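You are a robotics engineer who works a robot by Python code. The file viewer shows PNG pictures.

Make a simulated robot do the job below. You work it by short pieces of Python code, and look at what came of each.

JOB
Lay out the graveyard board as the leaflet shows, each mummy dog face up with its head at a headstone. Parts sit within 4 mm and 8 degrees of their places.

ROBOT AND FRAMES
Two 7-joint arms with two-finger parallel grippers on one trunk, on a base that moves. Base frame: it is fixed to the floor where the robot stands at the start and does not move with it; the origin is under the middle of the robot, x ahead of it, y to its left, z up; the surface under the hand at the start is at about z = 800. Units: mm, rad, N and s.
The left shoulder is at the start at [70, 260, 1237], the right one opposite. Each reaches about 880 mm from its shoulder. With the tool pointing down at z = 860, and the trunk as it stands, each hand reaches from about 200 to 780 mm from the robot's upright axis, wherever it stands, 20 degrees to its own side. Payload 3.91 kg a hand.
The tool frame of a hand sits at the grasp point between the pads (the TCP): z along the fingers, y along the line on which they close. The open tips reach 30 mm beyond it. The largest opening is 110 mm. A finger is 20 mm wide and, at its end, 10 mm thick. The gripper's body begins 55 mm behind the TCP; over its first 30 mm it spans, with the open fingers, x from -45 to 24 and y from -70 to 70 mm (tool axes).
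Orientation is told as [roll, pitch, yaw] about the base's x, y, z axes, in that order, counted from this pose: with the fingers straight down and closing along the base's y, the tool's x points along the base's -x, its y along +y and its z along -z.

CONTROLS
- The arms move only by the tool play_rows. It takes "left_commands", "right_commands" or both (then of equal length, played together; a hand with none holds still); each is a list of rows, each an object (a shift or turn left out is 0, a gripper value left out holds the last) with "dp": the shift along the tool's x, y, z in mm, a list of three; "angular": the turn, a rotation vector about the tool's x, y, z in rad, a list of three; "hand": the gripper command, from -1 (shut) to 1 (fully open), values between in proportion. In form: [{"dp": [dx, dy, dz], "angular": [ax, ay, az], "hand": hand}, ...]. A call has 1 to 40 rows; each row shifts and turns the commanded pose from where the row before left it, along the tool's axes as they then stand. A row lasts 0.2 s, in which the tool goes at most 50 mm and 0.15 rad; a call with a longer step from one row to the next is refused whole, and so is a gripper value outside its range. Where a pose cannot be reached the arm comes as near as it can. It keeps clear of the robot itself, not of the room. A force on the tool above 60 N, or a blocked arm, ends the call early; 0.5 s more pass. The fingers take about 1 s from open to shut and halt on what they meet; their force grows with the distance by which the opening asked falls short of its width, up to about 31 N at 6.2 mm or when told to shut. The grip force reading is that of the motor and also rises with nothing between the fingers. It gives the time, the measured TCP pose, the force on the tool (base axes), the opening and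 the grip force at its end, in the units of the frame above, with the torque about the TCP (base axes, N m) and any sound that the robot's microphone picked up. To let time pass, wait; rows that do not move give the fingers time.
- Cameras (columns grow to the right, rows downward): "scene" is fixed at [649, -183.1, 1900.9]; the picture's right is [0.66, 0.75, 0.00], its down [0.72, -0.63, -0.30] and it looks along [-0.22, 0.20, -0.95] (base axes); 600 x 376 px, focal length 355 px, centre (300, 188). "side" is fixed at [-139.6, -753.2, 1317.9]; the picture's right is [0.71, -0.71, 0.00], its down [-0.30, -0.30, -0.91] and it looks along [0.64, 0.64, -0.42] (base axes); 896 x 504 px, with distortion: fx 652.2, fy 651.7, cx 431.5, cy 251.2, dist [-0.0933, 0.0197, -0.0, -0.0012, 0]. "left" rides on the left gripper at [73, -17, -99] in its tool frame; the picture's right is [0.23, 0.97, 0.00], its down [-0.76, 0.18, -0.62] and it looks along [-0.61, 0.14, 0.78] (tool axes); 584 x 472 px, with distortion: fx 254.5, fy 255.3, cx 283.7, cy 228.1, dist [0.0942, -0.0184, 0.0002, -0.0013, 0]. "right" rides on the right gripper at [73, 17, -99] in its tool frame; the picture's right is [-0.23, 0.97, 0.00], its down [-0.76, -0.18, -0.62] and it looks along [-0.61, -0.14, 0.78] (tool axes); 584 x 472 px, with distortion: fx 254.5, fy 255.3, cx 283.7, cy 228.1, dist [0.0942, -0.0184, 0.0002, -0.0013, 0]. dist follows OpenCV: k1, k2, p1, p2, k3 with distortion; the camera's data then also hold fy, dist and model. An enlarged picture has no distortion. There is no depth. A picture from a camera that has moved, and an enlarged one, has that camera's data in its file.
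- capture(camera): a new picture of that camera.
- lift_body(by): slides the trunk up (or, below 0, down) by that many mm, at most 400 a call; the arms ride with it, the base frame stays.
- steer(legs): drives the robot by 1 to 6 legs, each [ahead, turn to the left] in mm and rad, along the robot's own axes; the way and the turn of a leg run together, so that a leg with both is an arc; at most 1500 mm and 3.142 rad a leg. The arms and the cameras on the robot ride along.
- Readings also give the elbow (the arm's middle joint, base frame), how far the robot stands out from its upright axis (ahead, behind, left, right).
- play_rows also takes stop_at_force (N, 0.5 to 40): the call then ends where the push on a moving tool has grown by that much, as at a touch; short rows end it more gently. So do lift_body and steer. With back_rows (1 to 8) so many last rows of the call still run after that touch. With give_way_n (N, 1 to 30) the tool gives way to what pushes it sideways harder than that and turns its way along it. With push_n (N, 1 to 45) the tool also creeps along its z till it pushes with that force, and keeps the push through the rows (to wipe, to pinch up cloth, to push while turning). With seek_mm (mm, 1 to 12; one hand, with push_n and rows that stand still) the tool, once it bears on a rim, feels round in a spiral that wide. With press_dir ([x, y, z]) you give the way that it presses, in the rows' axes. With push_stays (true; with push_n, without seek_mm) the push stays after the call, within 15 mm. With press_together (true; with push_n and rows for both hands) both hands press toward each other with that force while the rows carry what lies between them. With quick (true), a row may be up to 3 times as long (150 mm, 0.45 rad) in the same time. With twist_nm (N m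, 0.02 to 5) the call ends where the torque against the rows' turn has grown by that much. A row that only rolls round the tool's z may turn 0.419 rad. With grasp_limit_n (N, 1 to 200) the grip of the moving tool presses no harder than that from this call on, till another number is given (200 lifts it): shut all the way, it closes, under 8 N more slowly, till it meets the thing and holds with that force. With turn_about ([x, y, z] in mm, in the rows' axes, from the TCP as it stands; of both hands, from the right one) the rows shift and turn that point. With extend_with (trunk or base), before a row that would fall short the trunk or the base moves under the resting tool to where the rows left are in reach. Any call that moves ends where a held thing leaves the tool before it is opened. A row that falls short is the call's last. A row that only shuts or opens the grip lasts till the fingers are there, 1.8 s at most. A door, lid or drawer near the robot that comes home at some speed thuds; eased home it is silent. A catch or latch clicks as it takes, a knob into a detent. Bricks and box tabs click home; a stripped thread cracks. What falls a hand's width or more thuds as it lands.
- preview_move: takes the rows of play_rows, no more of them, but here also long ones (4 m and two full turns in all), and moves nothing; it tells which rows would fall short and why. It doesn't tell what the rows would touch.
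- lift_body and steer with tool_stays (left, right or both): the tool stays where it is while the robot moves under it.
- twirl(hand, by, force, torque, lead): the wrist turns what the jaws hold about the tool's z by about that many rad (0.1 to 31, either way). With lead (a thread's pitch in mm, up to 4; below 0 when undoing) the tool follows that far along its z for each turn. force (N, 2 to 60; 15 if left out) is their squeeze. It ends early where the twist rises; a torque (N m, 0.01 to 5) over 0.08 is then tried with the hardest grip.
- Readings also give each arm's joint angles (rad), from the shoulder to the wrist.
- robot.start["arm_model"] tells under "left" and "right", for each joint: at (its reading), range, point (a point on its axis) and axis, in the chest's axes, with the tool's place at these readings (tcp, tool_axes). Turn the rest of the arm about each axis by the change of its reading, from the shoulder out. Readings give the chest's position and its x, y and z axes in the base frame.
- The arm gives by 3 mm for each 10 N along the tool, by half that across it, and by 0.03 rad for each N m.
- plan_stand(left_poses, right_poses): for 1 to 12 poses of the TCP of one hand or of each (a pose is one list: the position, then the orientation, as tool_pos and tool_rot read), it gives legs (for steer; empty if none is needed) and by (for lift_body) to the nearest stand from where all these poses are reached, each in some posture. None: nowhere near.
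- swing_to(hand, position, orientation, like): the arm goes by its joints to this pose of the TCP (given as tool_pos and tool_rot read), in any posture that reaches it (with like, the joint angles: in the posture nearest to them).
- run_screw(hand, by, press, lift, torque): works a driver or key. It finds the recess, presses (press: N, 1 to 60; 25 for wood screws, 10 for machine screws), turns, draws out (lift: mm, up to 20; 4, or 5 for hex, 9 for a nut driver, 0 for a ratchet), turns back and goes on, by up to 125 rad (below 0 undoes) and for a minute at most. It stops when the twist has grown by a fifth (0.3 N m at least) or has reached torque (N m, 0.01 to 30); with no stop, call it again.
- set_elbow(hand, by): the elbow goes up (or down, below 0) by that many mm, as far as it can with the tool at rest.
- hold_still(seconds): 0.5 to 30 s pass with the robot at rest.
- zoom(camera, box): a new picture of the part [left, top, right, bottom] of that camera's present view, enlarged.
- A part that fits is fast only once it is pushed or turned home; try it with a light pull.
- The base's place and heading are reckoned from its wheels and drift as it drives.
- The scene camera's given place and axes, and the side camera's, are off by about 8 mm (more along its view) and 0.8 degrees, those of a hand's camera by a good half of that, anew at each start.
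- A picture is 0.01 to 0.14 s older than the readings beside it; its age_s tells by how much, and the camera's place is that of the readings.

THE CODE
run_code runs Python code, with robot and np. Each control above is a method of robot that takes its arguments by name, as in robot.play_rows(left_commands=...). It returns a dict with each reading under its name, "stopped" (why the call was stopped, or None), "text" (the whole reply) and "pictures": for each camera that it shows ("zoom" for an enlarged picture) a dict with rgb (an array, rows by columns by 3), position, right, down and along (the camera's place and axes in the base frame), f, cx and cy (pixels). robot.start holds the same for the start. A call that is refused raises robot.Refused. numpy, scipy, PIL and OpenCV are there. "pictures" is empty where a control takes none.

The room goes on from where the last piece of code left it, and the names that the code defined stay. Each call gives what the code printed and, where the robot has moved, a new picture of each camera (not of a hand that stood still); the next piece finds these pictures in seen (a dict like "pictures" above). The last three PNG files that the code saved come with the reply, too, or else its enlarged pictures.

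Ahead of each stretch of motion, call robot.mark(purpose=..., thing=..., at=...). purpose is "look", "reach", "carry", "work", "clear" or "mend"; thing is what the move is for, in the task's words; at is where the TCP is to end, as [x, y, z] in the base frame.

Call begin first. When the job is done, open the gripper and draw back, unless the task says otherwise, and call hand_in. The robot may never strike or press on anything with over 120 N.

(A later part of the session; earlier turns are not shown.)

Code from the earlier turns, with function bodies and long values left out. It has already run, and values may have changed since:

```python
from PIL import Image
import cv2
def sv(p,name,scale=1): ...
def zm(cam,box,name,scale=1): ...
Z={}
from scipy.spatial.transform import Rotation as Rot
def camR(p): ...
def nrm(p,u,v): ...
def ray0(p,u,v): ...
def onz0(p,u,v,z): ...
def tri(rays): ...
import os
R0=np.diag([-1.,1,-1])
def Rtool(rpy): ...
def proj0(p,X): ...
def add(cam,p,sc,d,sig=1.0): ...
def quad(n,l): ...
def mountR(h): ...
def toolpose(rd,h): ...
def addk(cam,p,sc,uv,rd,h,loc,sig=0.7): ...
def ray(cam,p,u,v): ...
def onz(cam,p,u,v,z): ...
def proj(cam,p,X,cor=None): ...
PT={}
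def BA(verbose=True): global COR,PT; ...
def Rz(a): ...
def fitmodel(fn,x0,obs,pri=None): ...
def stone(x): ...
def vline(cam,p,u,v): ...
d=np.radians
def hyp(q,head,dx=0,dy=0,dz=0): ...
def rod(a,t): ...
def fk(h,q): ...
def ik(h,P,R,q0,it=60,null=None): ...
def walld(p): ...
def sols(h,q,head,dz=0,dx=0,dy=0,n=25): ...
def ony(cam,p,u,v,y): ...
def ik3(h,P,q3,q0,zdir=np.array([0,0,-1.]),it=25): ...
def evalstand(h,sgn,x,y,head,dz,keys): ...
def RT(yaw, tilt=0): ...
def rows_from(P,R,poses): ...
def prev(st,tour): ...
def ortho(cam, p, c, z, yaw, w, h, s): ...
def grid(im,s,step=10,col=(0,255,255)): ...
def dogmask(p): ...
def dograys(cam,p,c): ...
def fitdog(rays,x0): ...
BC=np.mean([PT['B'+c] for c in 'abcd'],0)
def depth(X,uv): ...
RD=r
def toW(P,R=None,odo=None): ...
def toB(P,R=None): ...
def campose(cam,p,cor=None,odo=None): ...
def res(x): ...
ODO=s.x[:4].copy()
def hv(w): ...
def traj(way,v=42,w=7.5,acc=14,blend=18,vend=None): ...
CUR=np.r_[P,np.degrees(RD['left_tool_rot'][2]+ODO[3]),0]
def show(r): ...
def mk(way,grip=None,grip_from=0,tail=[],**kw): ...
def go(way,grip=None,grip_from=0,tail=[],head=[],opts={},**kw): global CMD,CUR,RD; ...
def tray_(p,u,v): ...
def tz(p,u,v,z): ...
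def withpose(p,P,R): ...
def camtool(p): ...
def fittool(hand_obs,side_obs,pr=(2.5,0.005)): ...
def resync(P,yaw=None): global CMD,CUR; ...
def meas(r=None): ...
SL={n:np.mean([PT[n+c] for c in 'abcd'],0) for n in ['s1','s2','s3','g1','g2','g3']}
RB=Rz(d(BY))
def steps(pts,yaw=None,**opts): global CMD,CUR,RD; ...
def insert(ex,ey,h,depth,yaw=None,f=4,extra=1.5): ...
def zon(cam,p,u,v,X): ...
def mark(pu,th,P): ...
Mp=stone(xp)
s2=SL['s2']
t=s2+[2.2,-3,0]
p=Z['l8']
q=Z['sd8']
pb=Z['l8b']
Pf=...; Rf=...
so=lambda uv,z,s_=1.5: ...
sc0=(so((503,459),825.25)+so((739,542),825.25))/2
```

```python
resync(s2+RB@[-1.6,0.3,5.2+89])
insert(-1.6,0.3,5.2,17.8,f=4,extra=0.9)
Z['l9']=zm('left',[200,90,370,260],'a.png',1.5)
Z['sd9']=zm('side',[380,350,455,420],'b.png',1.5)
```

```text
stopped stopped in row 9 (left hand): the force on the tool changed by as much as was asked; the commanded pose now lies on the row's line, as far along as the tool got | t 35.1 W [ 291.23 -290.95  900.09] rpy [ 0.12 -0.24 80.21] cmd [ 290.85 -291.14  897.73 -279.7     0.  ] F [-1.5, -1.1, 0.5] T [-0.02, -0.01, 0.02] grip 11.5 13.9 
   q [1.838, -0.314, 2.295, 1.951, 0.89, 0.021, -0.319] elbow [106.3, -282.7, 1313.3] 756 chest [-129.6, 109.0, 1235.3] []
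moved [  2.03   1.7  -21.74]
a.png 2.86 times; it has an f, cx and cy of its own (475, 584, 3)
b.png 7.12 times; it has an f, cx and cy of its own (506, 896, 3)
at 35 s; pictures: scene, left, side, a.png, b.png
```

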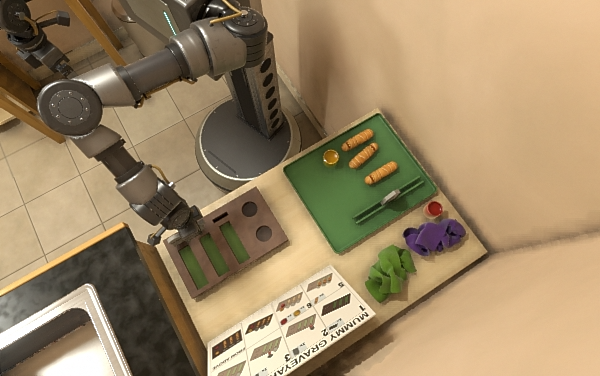

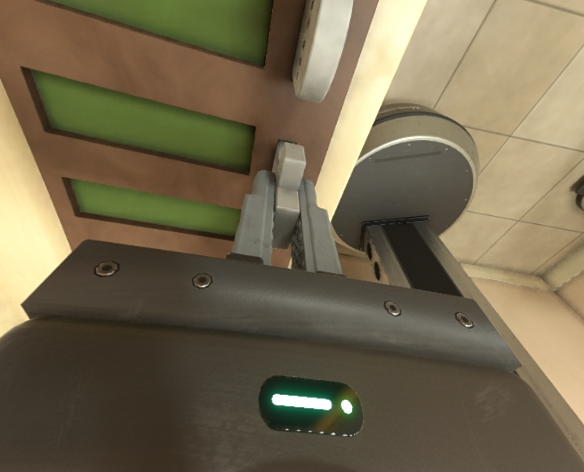

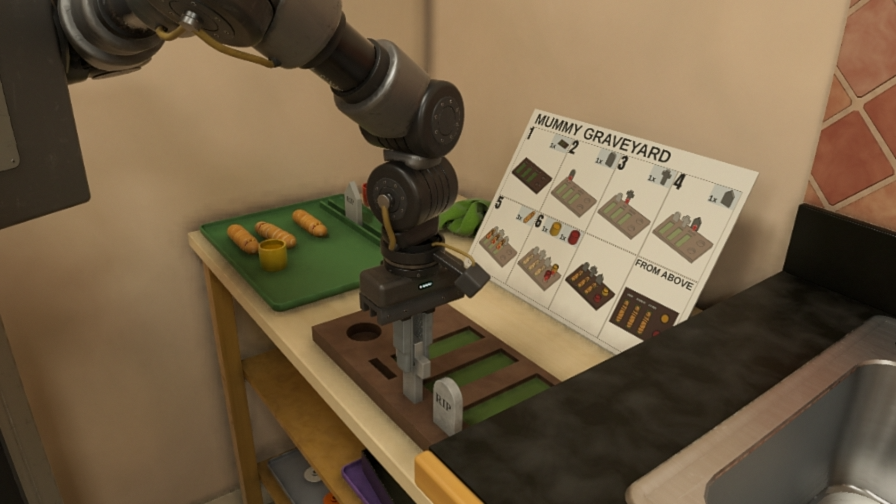

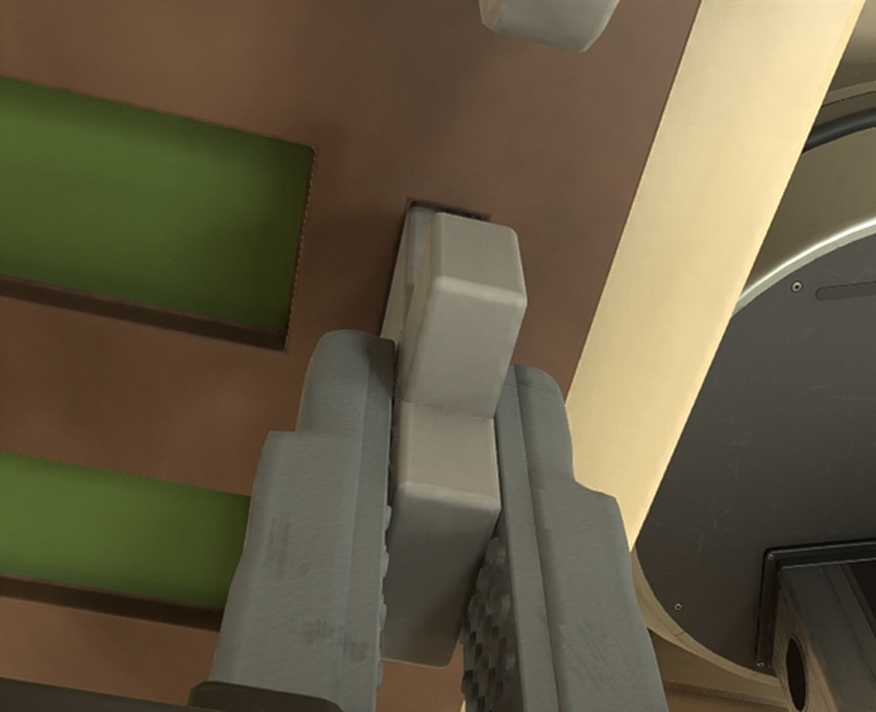

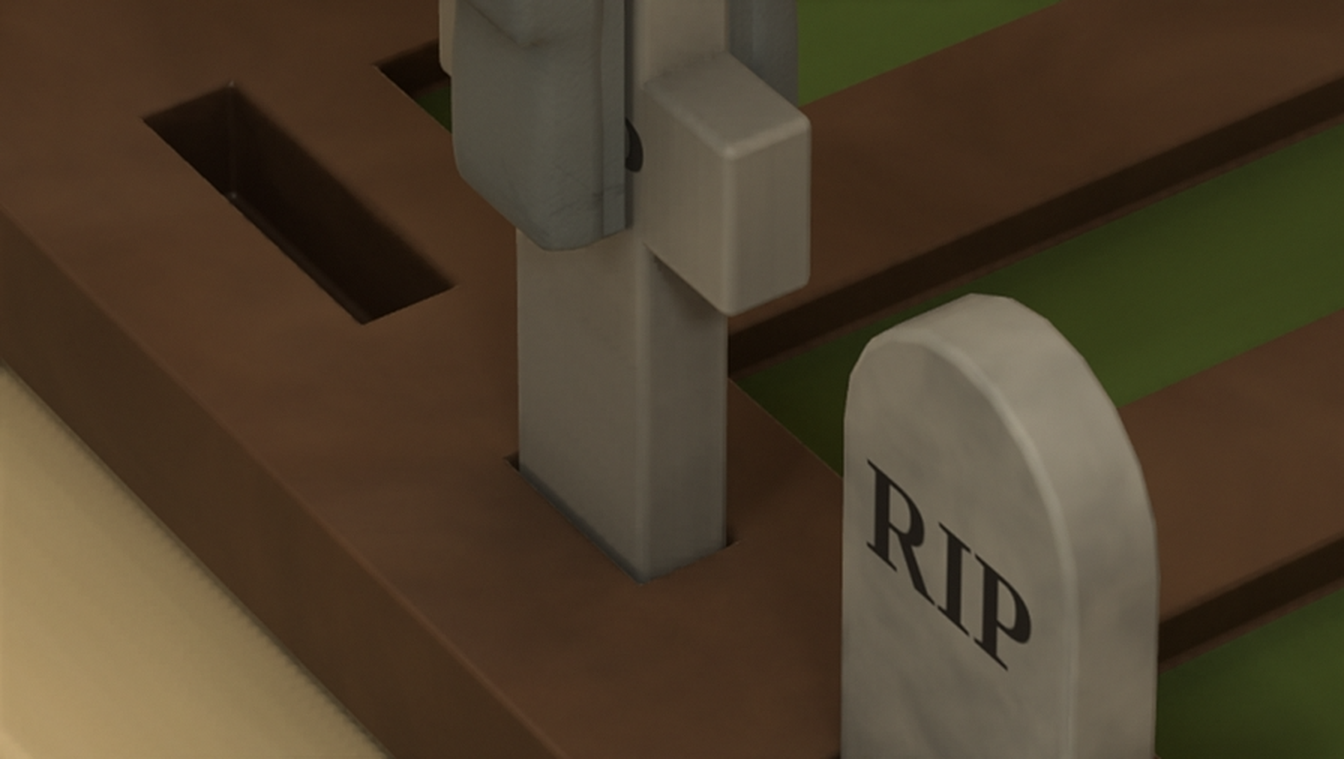

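```python
ODO[3]=d(-0.95)
resync([s2[0],s2[1],897],-280.0)
x,y=CUR[:2]
mark('clear','cross headstone',[x,y,948])
go([[x,y,948,CUR[3]]],head=[{'hand':hv(32)}])
mark('reach','pointed headstone',[604.75,208.9,885])
go([[420,-130,958,-279.7],[604.75,208.9,955,-279.7],[604.75,208.9,937,-279.7]],blend=10)
Z['l10']=zm('left',[170,40,400,260],'a.png',2)
Z['sd10']=zm('side',[315,150,395,240],'b.png',1.5)
Z['l10d']=zm('left',[330,0,584,240],'c.png',1)
```

```text
6 rows
stopped None | t 36.8 W [ 289.92 -291.82  951.09] rpy [ 0.12 -0.17 79.97] cmd [ 290.09 -293.04  948.   -280.      0.  ] F [0.1, 0.2, -0.9] T [-0.02, -0.01, 0.0] grip 31.9 0.1 
   q [1.943, -0.339, 2.244, 2.007, 0.941, 0.108, -0.353] elbow [99.4, -272.9, 1350.0] 747 chest [-129.5, 109.1, 1235.3] []
19 rows
stopped None | t 41.0 W [607.1  209.27 941.48] rpy [ 0.24 -0.13 79.94] cmd [ 604.75  208.9   937.   -279.7     0.  ] F [0.9, 1.2, -0.4] T [0.01, 0.04, -0.02] grip 31.9 0.1 
   q [2.068, 1.089, 1.58, 1.662, 1.094, 0.185, -1.566] elbow [505.7, 23.3, 1307.3] 387 chest [-129.1, 109.0, 1235.0] []
a.png 2.24 times; it has an f, cx and cy of its own (475, 584, 3)
b.png 5.58 times; it has an f, cx and cy of its own (506, 896, 3)
c.png 2.10 times; it has an f, cx and cy of its own (475, 584, 3)
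at 41 s; pictures: scene, left, side, a.png, b.png, c.png
```

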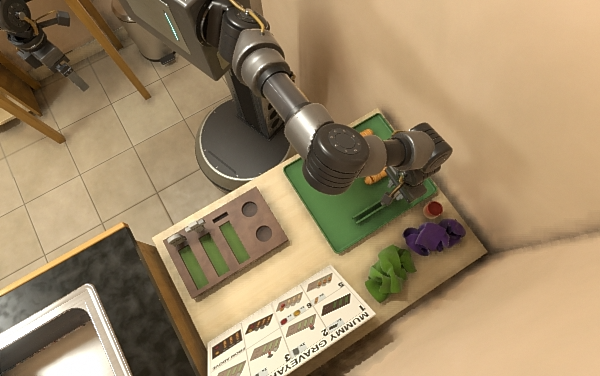

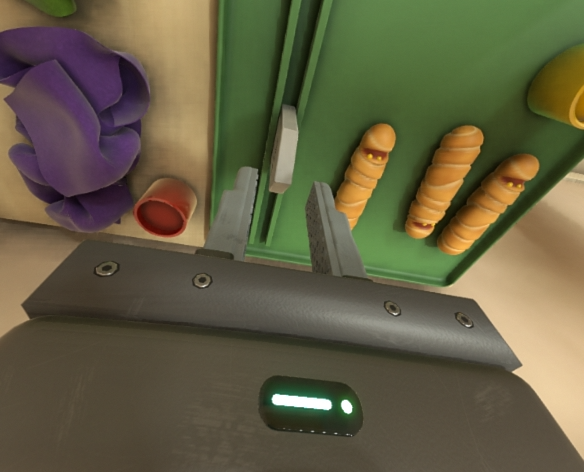

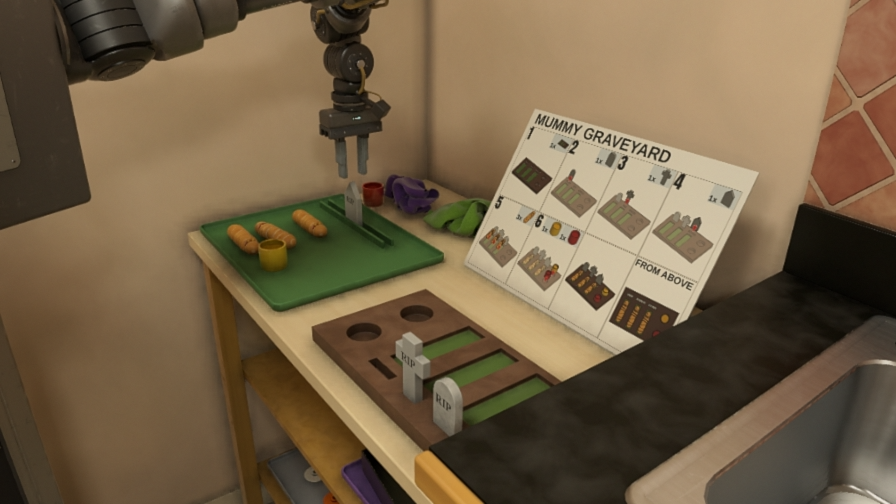

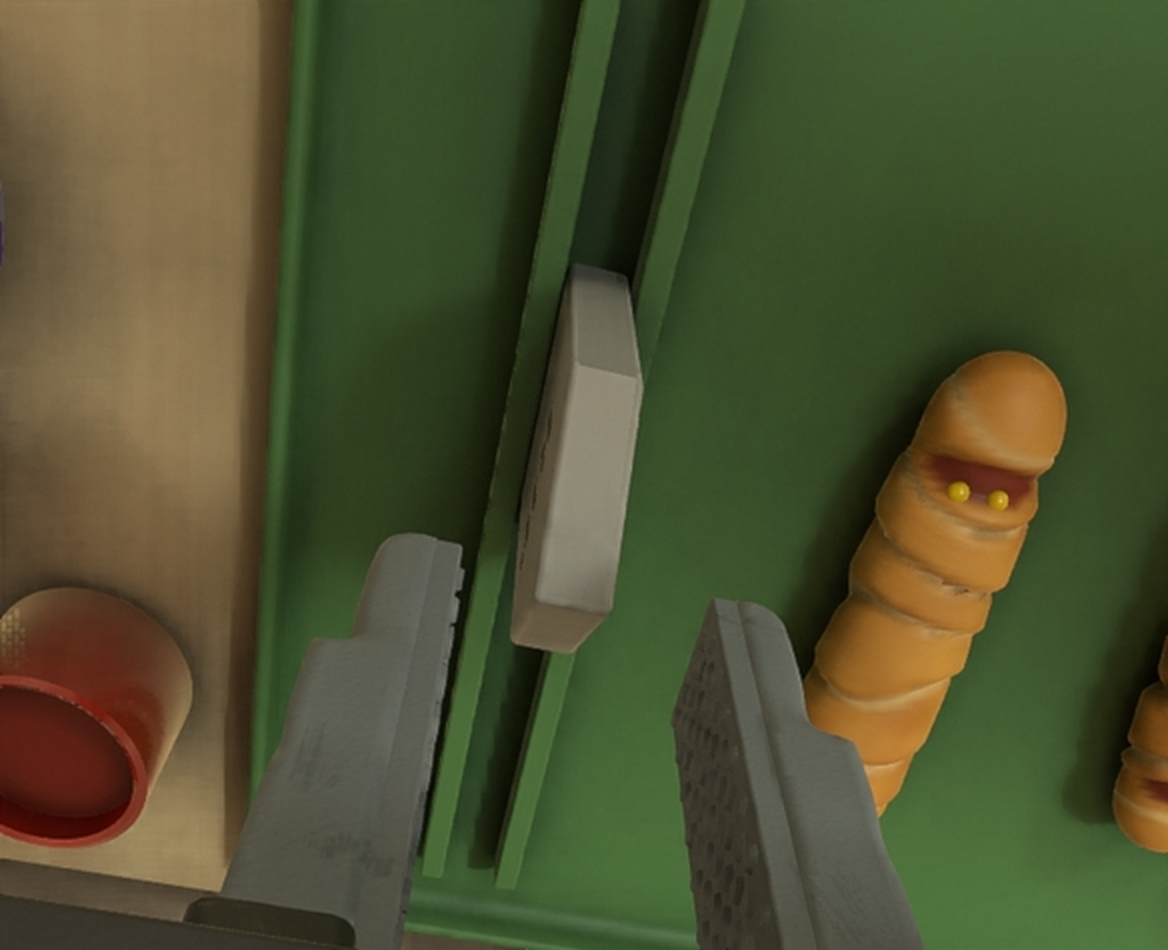

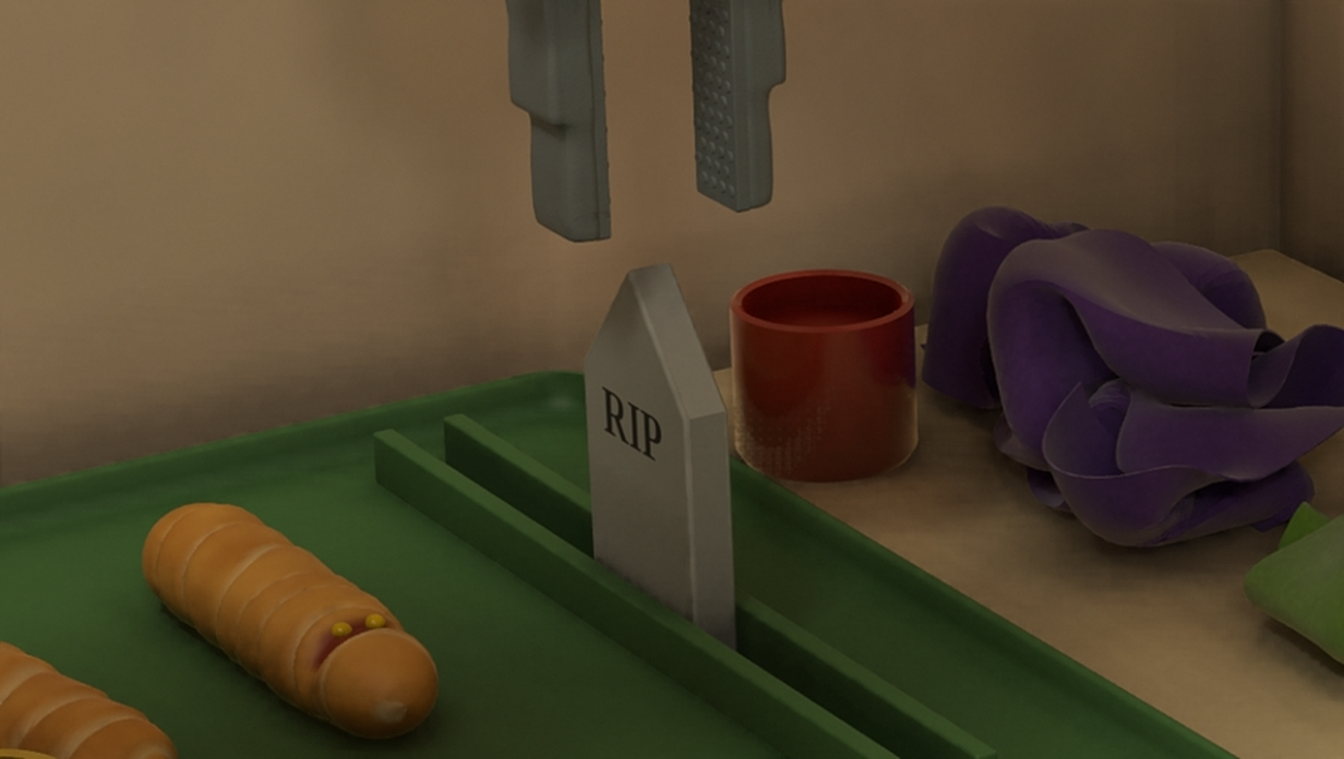

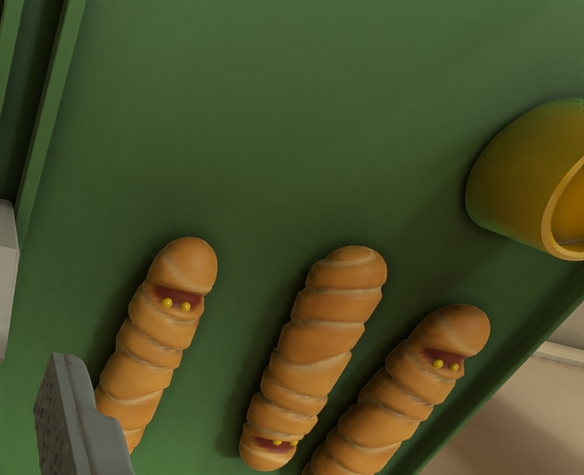

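```python
p=Z['l10'];q=Z['sd10']
Pf,Rf=fittool([(p,2,(534,599),Mp['fm2']),(p,2,(612,615),Mp['nm2']),(p,2,(573,360),Mp['fr1']),(p,2,(642,378),Mp['nr1']),(p,2,(509,642),Mp['fl1']),(p,2,(572,655),Mp['nl1']),(p,2,(959,492),PT['eC2']),(p,2,(998,500),PT['eC1'])],[('side',q,1.5,(697,192),(-10,-16.4,30)),('side',q,1.5,(737,212),(10,-16.4,30)),('side',q,1.5,(611,237),(10,16.4,30))])
assert np.linalg.norm(Pf-CUR[:3])<6
resync(Pf)
r=go([[604.75,208.9,920,-279.7],[604.75,208.9,885,-279.7]],blend=5,tail=[{'hand':-1}])
Z['l11']=zm('left',[200,90,370,260],'a.png',2)
Z['sd11']=zm('side',[315,150,395,240],'b.png',1)
```

```text
fit-meas [-2.08 -3.   -0.62] [-0.2   0.07  0.2 ] res [0.54 0.89 0.32 0.45 0.92 0.42 0.13 0.11 0.53 0.29 0.46] tool [605.02 206.26 940.86] tool-cmd [ 0.27 -2.64  3.86]
6 rows
stopped None | t 43.8 W [607.67 212.84 883.77] rpy [ 0.21 -0.13 79.91] cmd [ 604.75  208.9   885.   -279.7     0.  ] F [-0.5, -0.6, 1.2] T [-0.02, 0.01, -0.01] grip 11.8 13.3 
   q [2.009, 1.169, 1.787, 1.609, 0.939, 0.148, -1.578] elbow [514.4, 43.0, 1280.6] 366 chest [-129.3, 109.1, 1235.0] []
a.png 2.86 times; it has an f, cx and cy of its own (475, 584, 3)
b.png 5.58 times; it has an f, cx and cy of its own (506, 896, 3)
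at 44 s; pictures: scene, left, side, a.png, b.png
```

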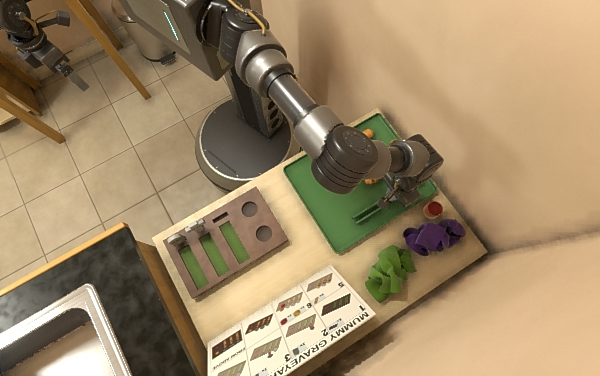

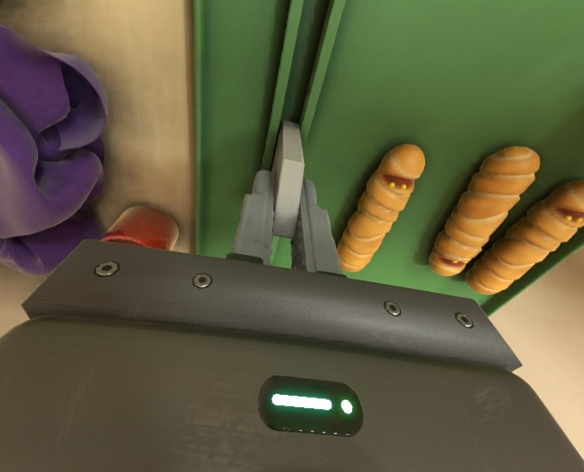

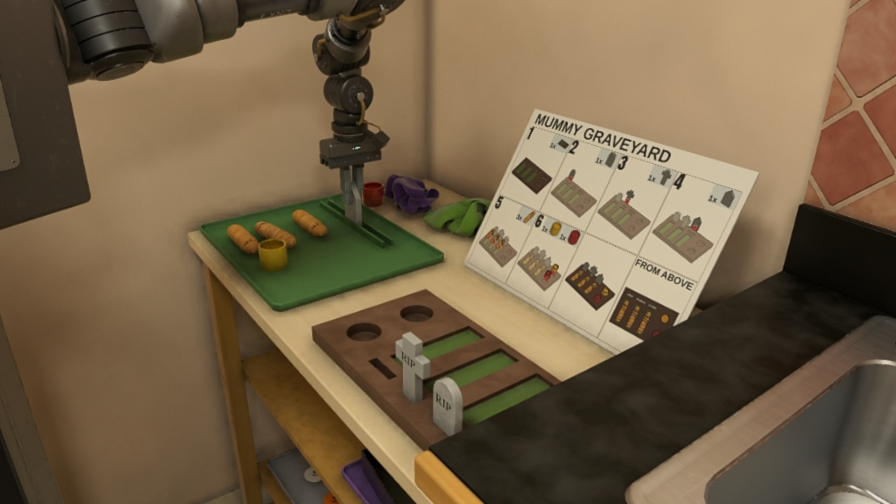

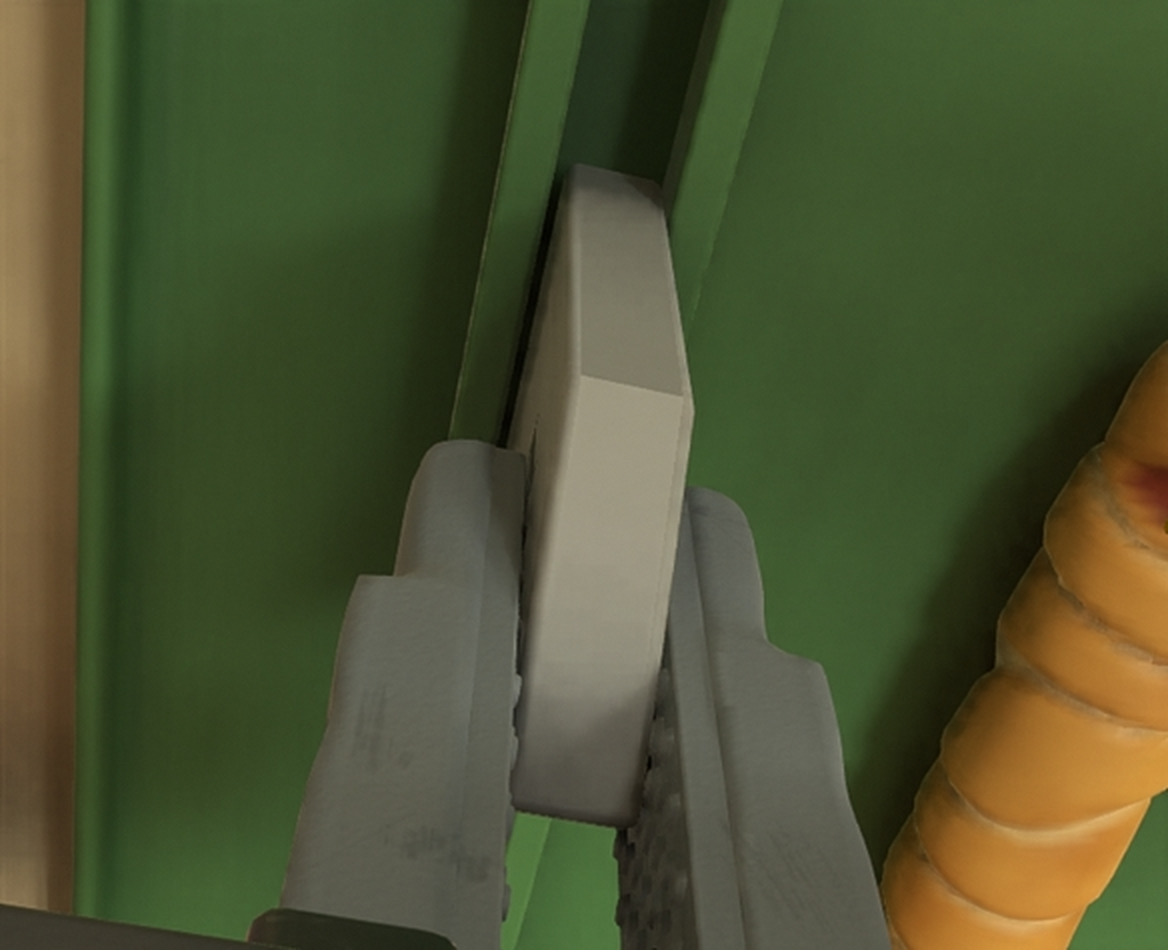

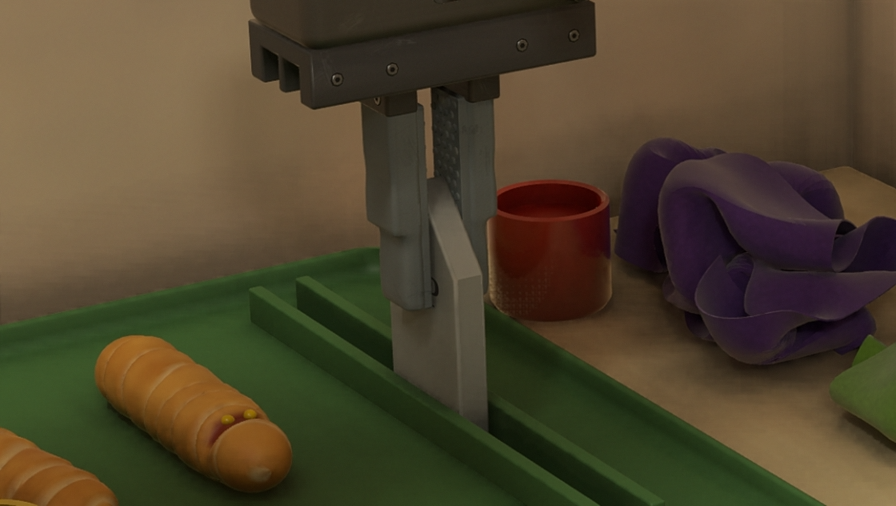

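```python
print(tz(Z['l11'],573/2,163/2,80),tz(Z['l11'],663/2,183/2,80),tz(Z['l11'],577/2,374/2,16.7),tz(Z['l11'],693/2,399/2,16.7))
s3=SL['s3'];t=s3+[0.3,-1,0]
mark('carry','pointed headstone',[s3[0],s3[1],887.5])
r=go([[604.75,208.9,940,-279.7],[420,-100,942,-279.7],[t[0],t[1],936,-279.7],[t[0],t[1],911,-279.7]],blend=12)
Z['l12']=zm('left',[200,90,370,260],'a.png',2)
Z['sd12']=zm('side',[345,330,420,400],'b.png',1.5)
```

```text
[24.35 -5.14 80.  ] [24.48  6.11 80.  ] [24.68 -4.72 16.7 ] [24.67  5.77 16.7 ]
18 rows
stopped None | t 47.9 W [ 301.   -220.64  909.84] rpy [ 0.19 -0.19 79.96] cmd [ 302.18 -225.05  911.   -279.7     0.  ] F [0.2, -0.6, -1.2] T [0.02, -0.03, 0.02] grip 11.8 12.9 
   q [1.876, -0.237, 2.295, 2.189, 0.871, -0.093, -0.574] elbow [135.6, -280.7, 1329.7] 749 chest [-129.7, 109.1, 1235.1] []
a.png 2.86 times; it has an f, cx and cy of its own (475, 584, 3)
b.png 7.13 times; it has an f, cx and cy of its own (506, 896, 3)
at 48 s; pictures: scene, left, side, a.png, b.png
```

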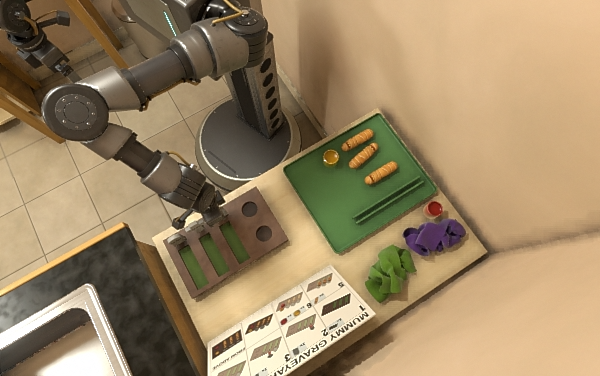

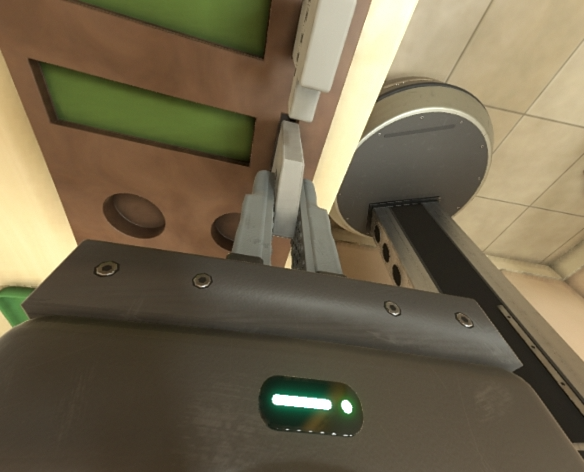

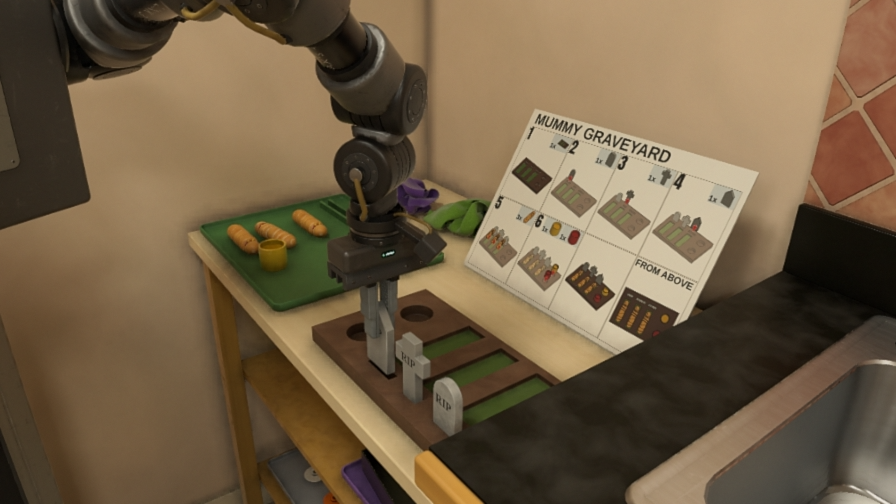

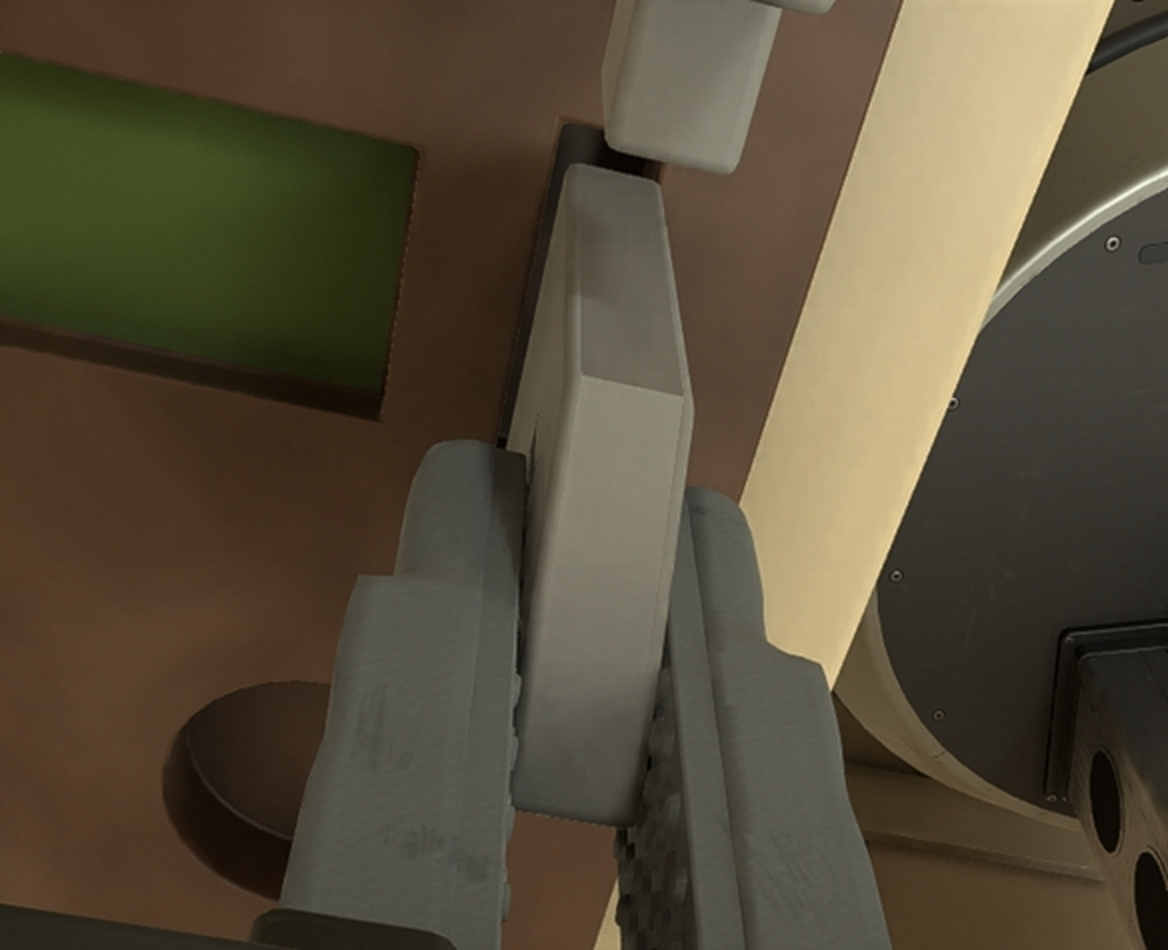

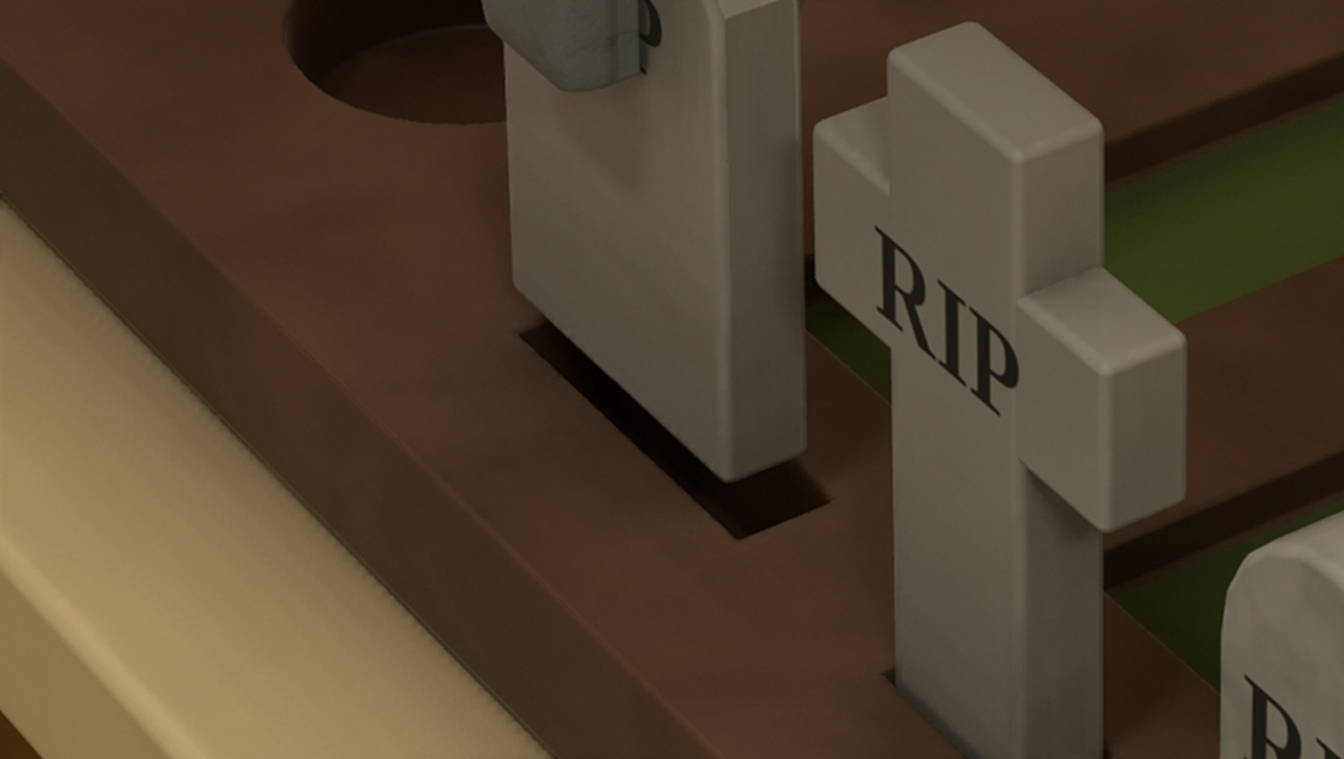

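```python
p=Z['l12'];q=Z['sd12']
sc0=(so((513,332),825.25)+so((835,502),825.25))/2
print(RB.T@(sc0-s3),RB.T@(so((513,332),825.25)-so((835,502),825.25)),RB.T@(so((513,332),825.25)-so((739,541),825.25)),RB.T@(so((513,286),831)-so((730,485),831)),RB.T@(so((513,286),831)-so((807,452),831)))
for h in (4,4.5,5,5.5,6):
    a=tz(p,557/2,116/2,80+h)-[24.4+1.3,0.5-6.8,0]
    g=tz(p,422/2,150/2,80+h);gg=RB.T@(PT['g3a']-s3);g=g-[-gg[1]-0.2,-gg[0]+0.5,0]
    b=RB.T@((so((513,286),825.25+h)+so((807,452),825.25+h))/2-sc0)
    print(h,'hand',a[1].round(2),a[0].round(2),g[[1,0]],'side',b[:2])
```

```text
[-0.15  0.18 -0.02] [-13.51  51.47   0.  ] [-0.26 51.45  0.  ] [-0.21 49.48  0.  ] [-11.04  49.14   0.  ]
4 hand -1.7 2.48 [-0.76  2.22] side [0.9  4.41]
4.5 hand -1.68 2.35 [-0.78  2.07] side [0.54 3.8 ]
5 hand -1.66 2.23 [-0.8   1.93] side [0.18 3.18]
5.5 hand -1.64 2.1 [-0.82  1.78] side [-0.18  2.56]
6 hand -1.62 1.98 [-0.84  1.64] side [-0.54  1.95]
at 48 s; pictures: none, as the robot has not moved
```

```python
resync(s3+RB@[-0.85,1.7,6.2+80])
insert(-0.85,1.7,6.2,17.5,f=4,extra=1.0)
Z['l13']=zm('left',[200,90,370,260],'a.png',1.5)
Z['sd13']=zm('side',[345,330,420,400],'b.png',1.5)
# leaflet top view rectified
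p=zm('side',[595,265,705,345],'x.png');os.remove('x.png')
def bxy(n): return (RB.T@(PT[n]-BC))[:2]
src=np.array([(431,311),(481,335),(374,552),(324,525),(641,419),(694,445),(583,666),(529,638),(435,204),(948,455),(273,526)])/1.5
dst=np.array([bxy(n) for n in ['g1a','g1b','g1c','g1d','g3a','g3b','g3c','g3d','Ba','Bb','Bd']])[:,::-1]*3.5+[600,375]
Hm,_=cv2.findHomography(src,dst);Image.fromarray(cv2.warpPerspective(p['rgb'].astype(np.uint8),Hm,(1200,750),flags=cv2.INTER_CUBIC)).point(lambda v:min(255,v*1.6)).save('c.png')
```

```text
stopped stopped in row 4 (left hand): the force on the tool changed by as much as was asked; the commanded pose now lies on the row's line, as far along as the tool got | t 49.2 W [ 304.21 -222.22  904.89] rpy [ 0.21 -0.22 79.85] cmd [ 304.53 -223.82  906.51 -279.7     0.  ] F [-0.3, 0.1, -0.8] T [0.02, -0.01, 0.03] grip 11.8 12.9 
   q [1.864, -0.234, 2.297, 2.171, 0.869, -0.096, -0.565] elbow [140.1, -281.5, 1325.7] 749 chest [-129.3, 109.0, 1235.1] []
moved [ 3.42 -1.02 -4.95]
a.png 2.86 times; it has an f, cx and cy of its own (475, 584, 3)
b.png 7.13 times; it has an f, cx and cy of its own (506, 896, 3)
x.png 6.18 times; it has an f, cx and cy of its own (506, 896, 3)
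at 49 s; pictures: scene, left, side, a.png, b.png, c.png
```

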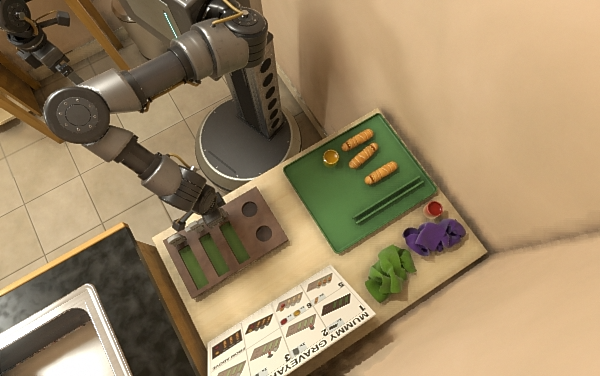

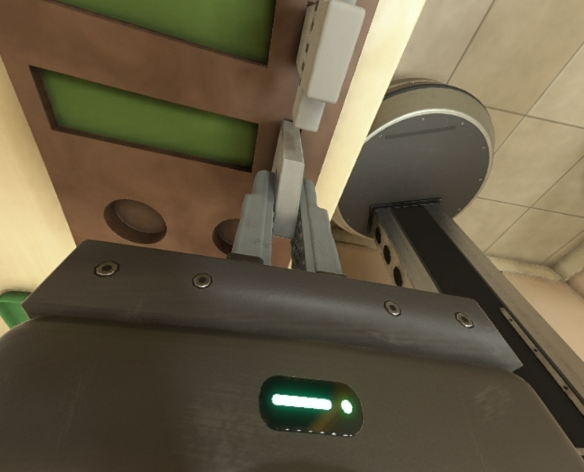

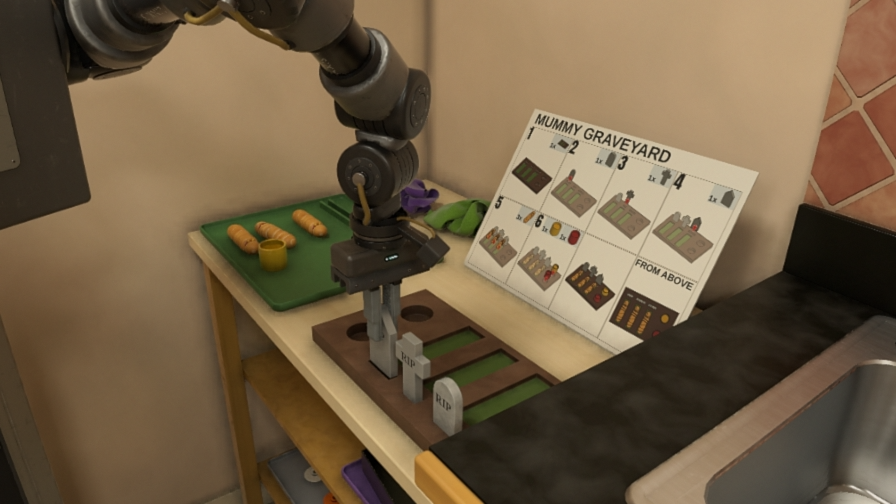

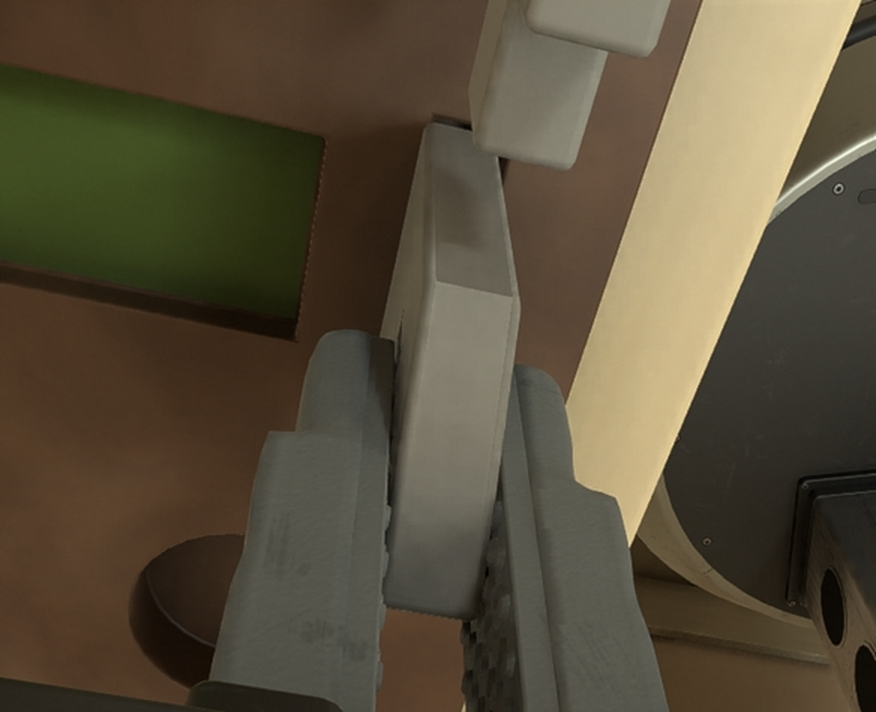

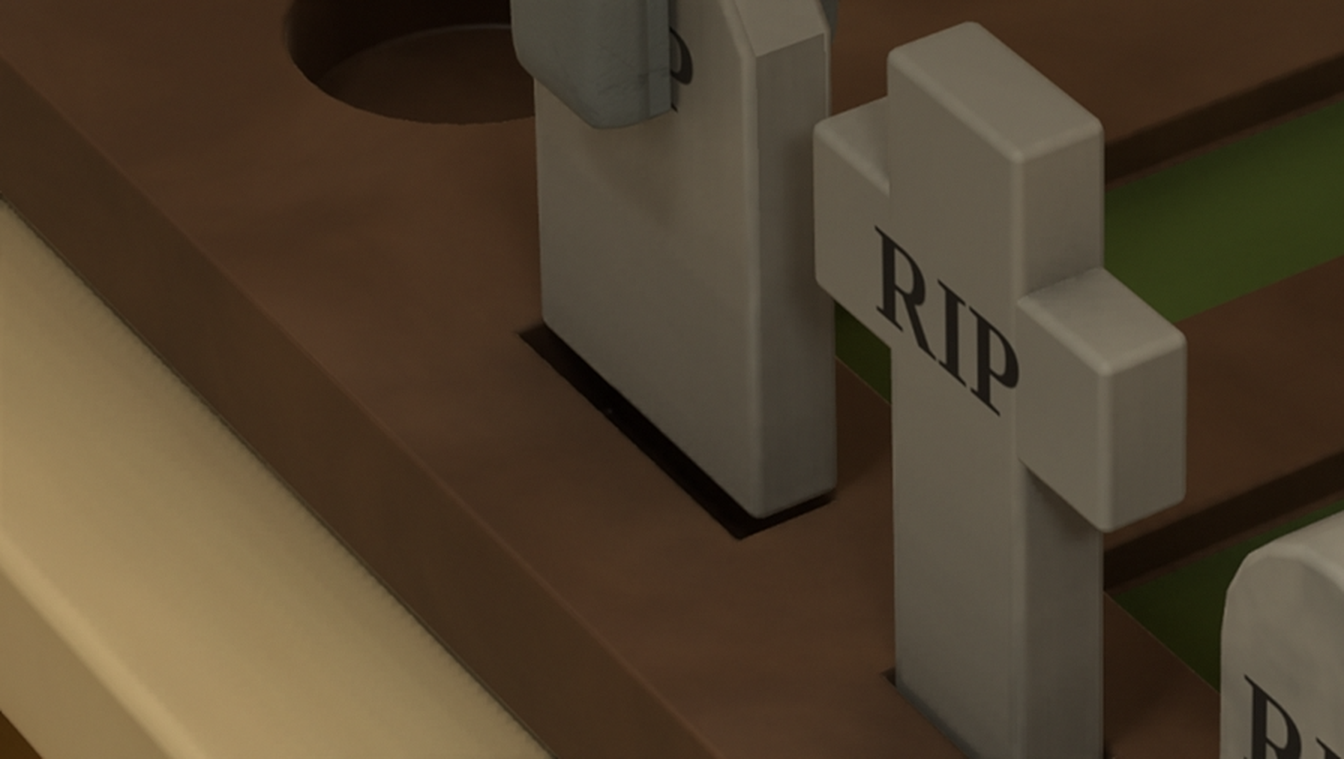

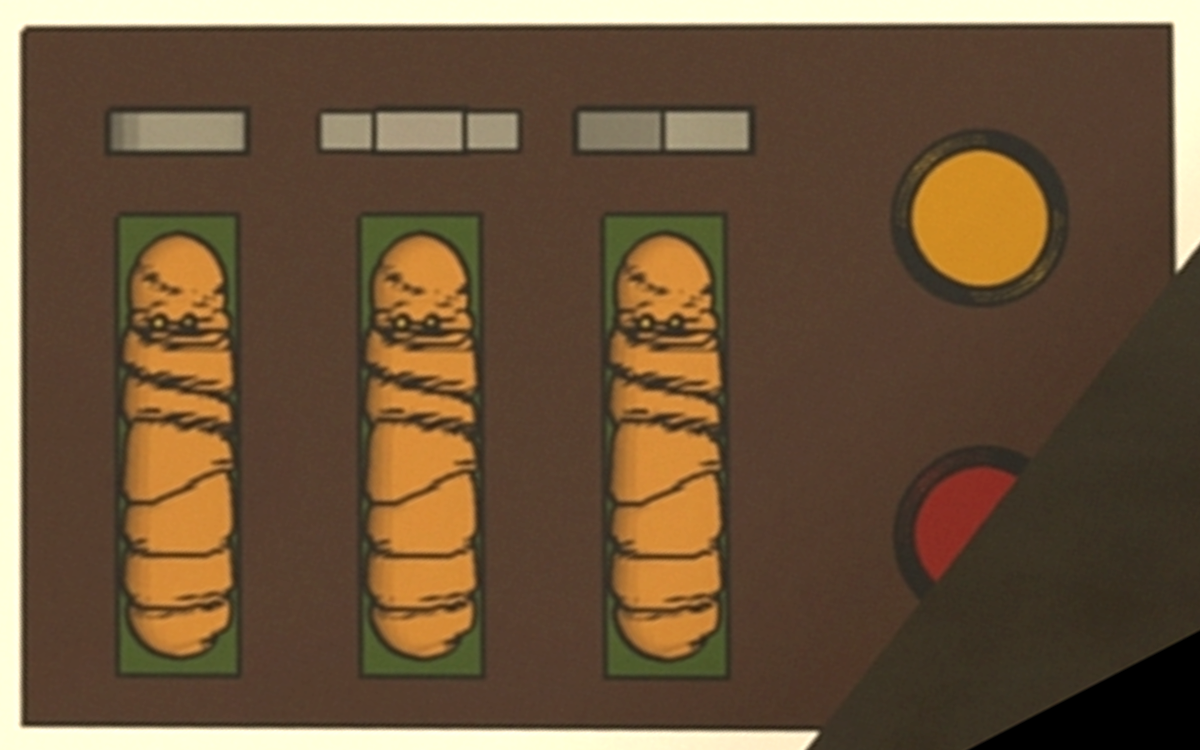

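```python
p=Z['l13'];q=Z['sd13']
for h in (0,0.5,1,1.5,2):
    g=tz(p,328/1.5,138/1.5,80+h);gg=RB.T@(PT['g3a']-s3);g=g-[-gg[1]-0.2,-gg[0]+0.5,0]
    g2=tz(p,297/1.5,342/1.5,80+h);gg=RB.T@(PT['g3b']-s3);g2=g2-[-gg[1]-0.2,-gg[0]+0.5,0]
    b=RB.T@((so((543,323),825.25+h)+so((837,489),825.25+h))/2-sc0)
    print(h,'hand',g[[1,0]],g2[[1,0]],'side',b[:2])
print(RD['text'])
```

```text
0 hand [ 1.84 -0.14] [ 2.23 -0.34] side [2.77 0.78]
0.5 hand [ 1.83 -0.3 ] [ 2.21 -0.6 ] side [2.41 0.18]
1 hand [ 1.82 -0.45] [ 2.2  -0.85] side [ 2.05 -0.43]
1.5 hand [ 1.81 -0.61] [ 2.19 -1.11] side [ 1.69 -1.04]
2 hand [ 1.79 -0.76] [ 2.18 -1.36] side [ 1.33 -1.65]
time_s: 49.2
left_tool_pos: [305.1, -219.0, 905.0]
left_tool_rot: [0.005, -0.003, 1.41]
left_force: [-0.3, 0.1, -0.8]
left_ft_torque: [0.02, -0.01, 0.03]
left_grip_width: 11.8
left_grasp_force: 12.9
left_joint angles: [1.864, -0.234, 2.297, 2.171, 0.869, -0.096, -0.565]
left_elbow: [140.1, -281.5, 1325.7]
right_tool_pos: [-162.1, -276.1, 1140.3]
right_tool_rot: [0.001, 0.0, -1.389]
right_force: [0.0, 0.8, -0.3]
right_ft_torque: [0.01, 0.0, -0.03]
right_grip_width: 110.2
right_grasp_force: 0.1
right_joint angles: [2.04, 0.3, -1.47, 2.244, -1.461, 0.497, -2.717]
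right_elbow: [-395.6, -343.0, 1407.5]
left joints allow a turn about the tool's z of: [2.443, -3.491]
trunk travel left (down, up): [-746.0, 194.0]
robot x, y, heading: [-127.9, 110.1, -1.391]
stands out: [502.0, 284.0, 430.0, 411.0]
chest position: [-129.3, 109.0, 1235.1]
chest axes: [[0.1819, -0.9833, -0.0003], [0.9833, 0.1819, -0.0001], [0.0002, -0.0002, 1.0]]
stopped in row 4 (left hand): the force on the tool changed by as much as was asked; the commanded pose now lies on the row's line, as far along as the tool got
at 49 s; pictures: none, as the robot has not moved
```

```python
resync(s3+RB@[2.0,-0.5,81.0])
c=s3+[0,0,80]
steps([c+[0,0,z] for z in (0.9,0.2,-1,-3,-7,-11,-15,-16.7,-17.8,-18.7)],stop_at_force=4)
Z['l13']=zm('left',[200,90,370,260],'a.png',1.5)
Z['sd13']=zm('side',[345,330,420,400],'b.png',1.5)
```

```text
stopped stopped in row 6 (left hand): the force on the tool changed by as much as was asked; the commanded pose now lies on the row's line, as far along as the tool got | t 50.8 W [ 301.57 -222.61  902.06] rpy [ 0.15 -0.21 79.87] cmd [ 301.13 -225.27  903.44 -279.7     0.  ] F [-0.8, -1.0, -1.5] T [0.01, -0.01, -0.01] grip 11.8 13.2 
   q [1.861, -0.241, 2.299, 2.173, 0.871, -0.101, -0.559] elbow [138.0, -281.6, 1324.2] 749 chest [-129.7, 109.4, 1235.1] []
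moved [-2.53 -0.83 -2.83]
a.png 2.86 times; it has an f, cx and cy of its own (475, 584, 3)
b.png 7.13 times; it has an f, cx and cy of its own (506, 896, 3)
at 51 s; pictures: scene, side, a.png, b.png
```

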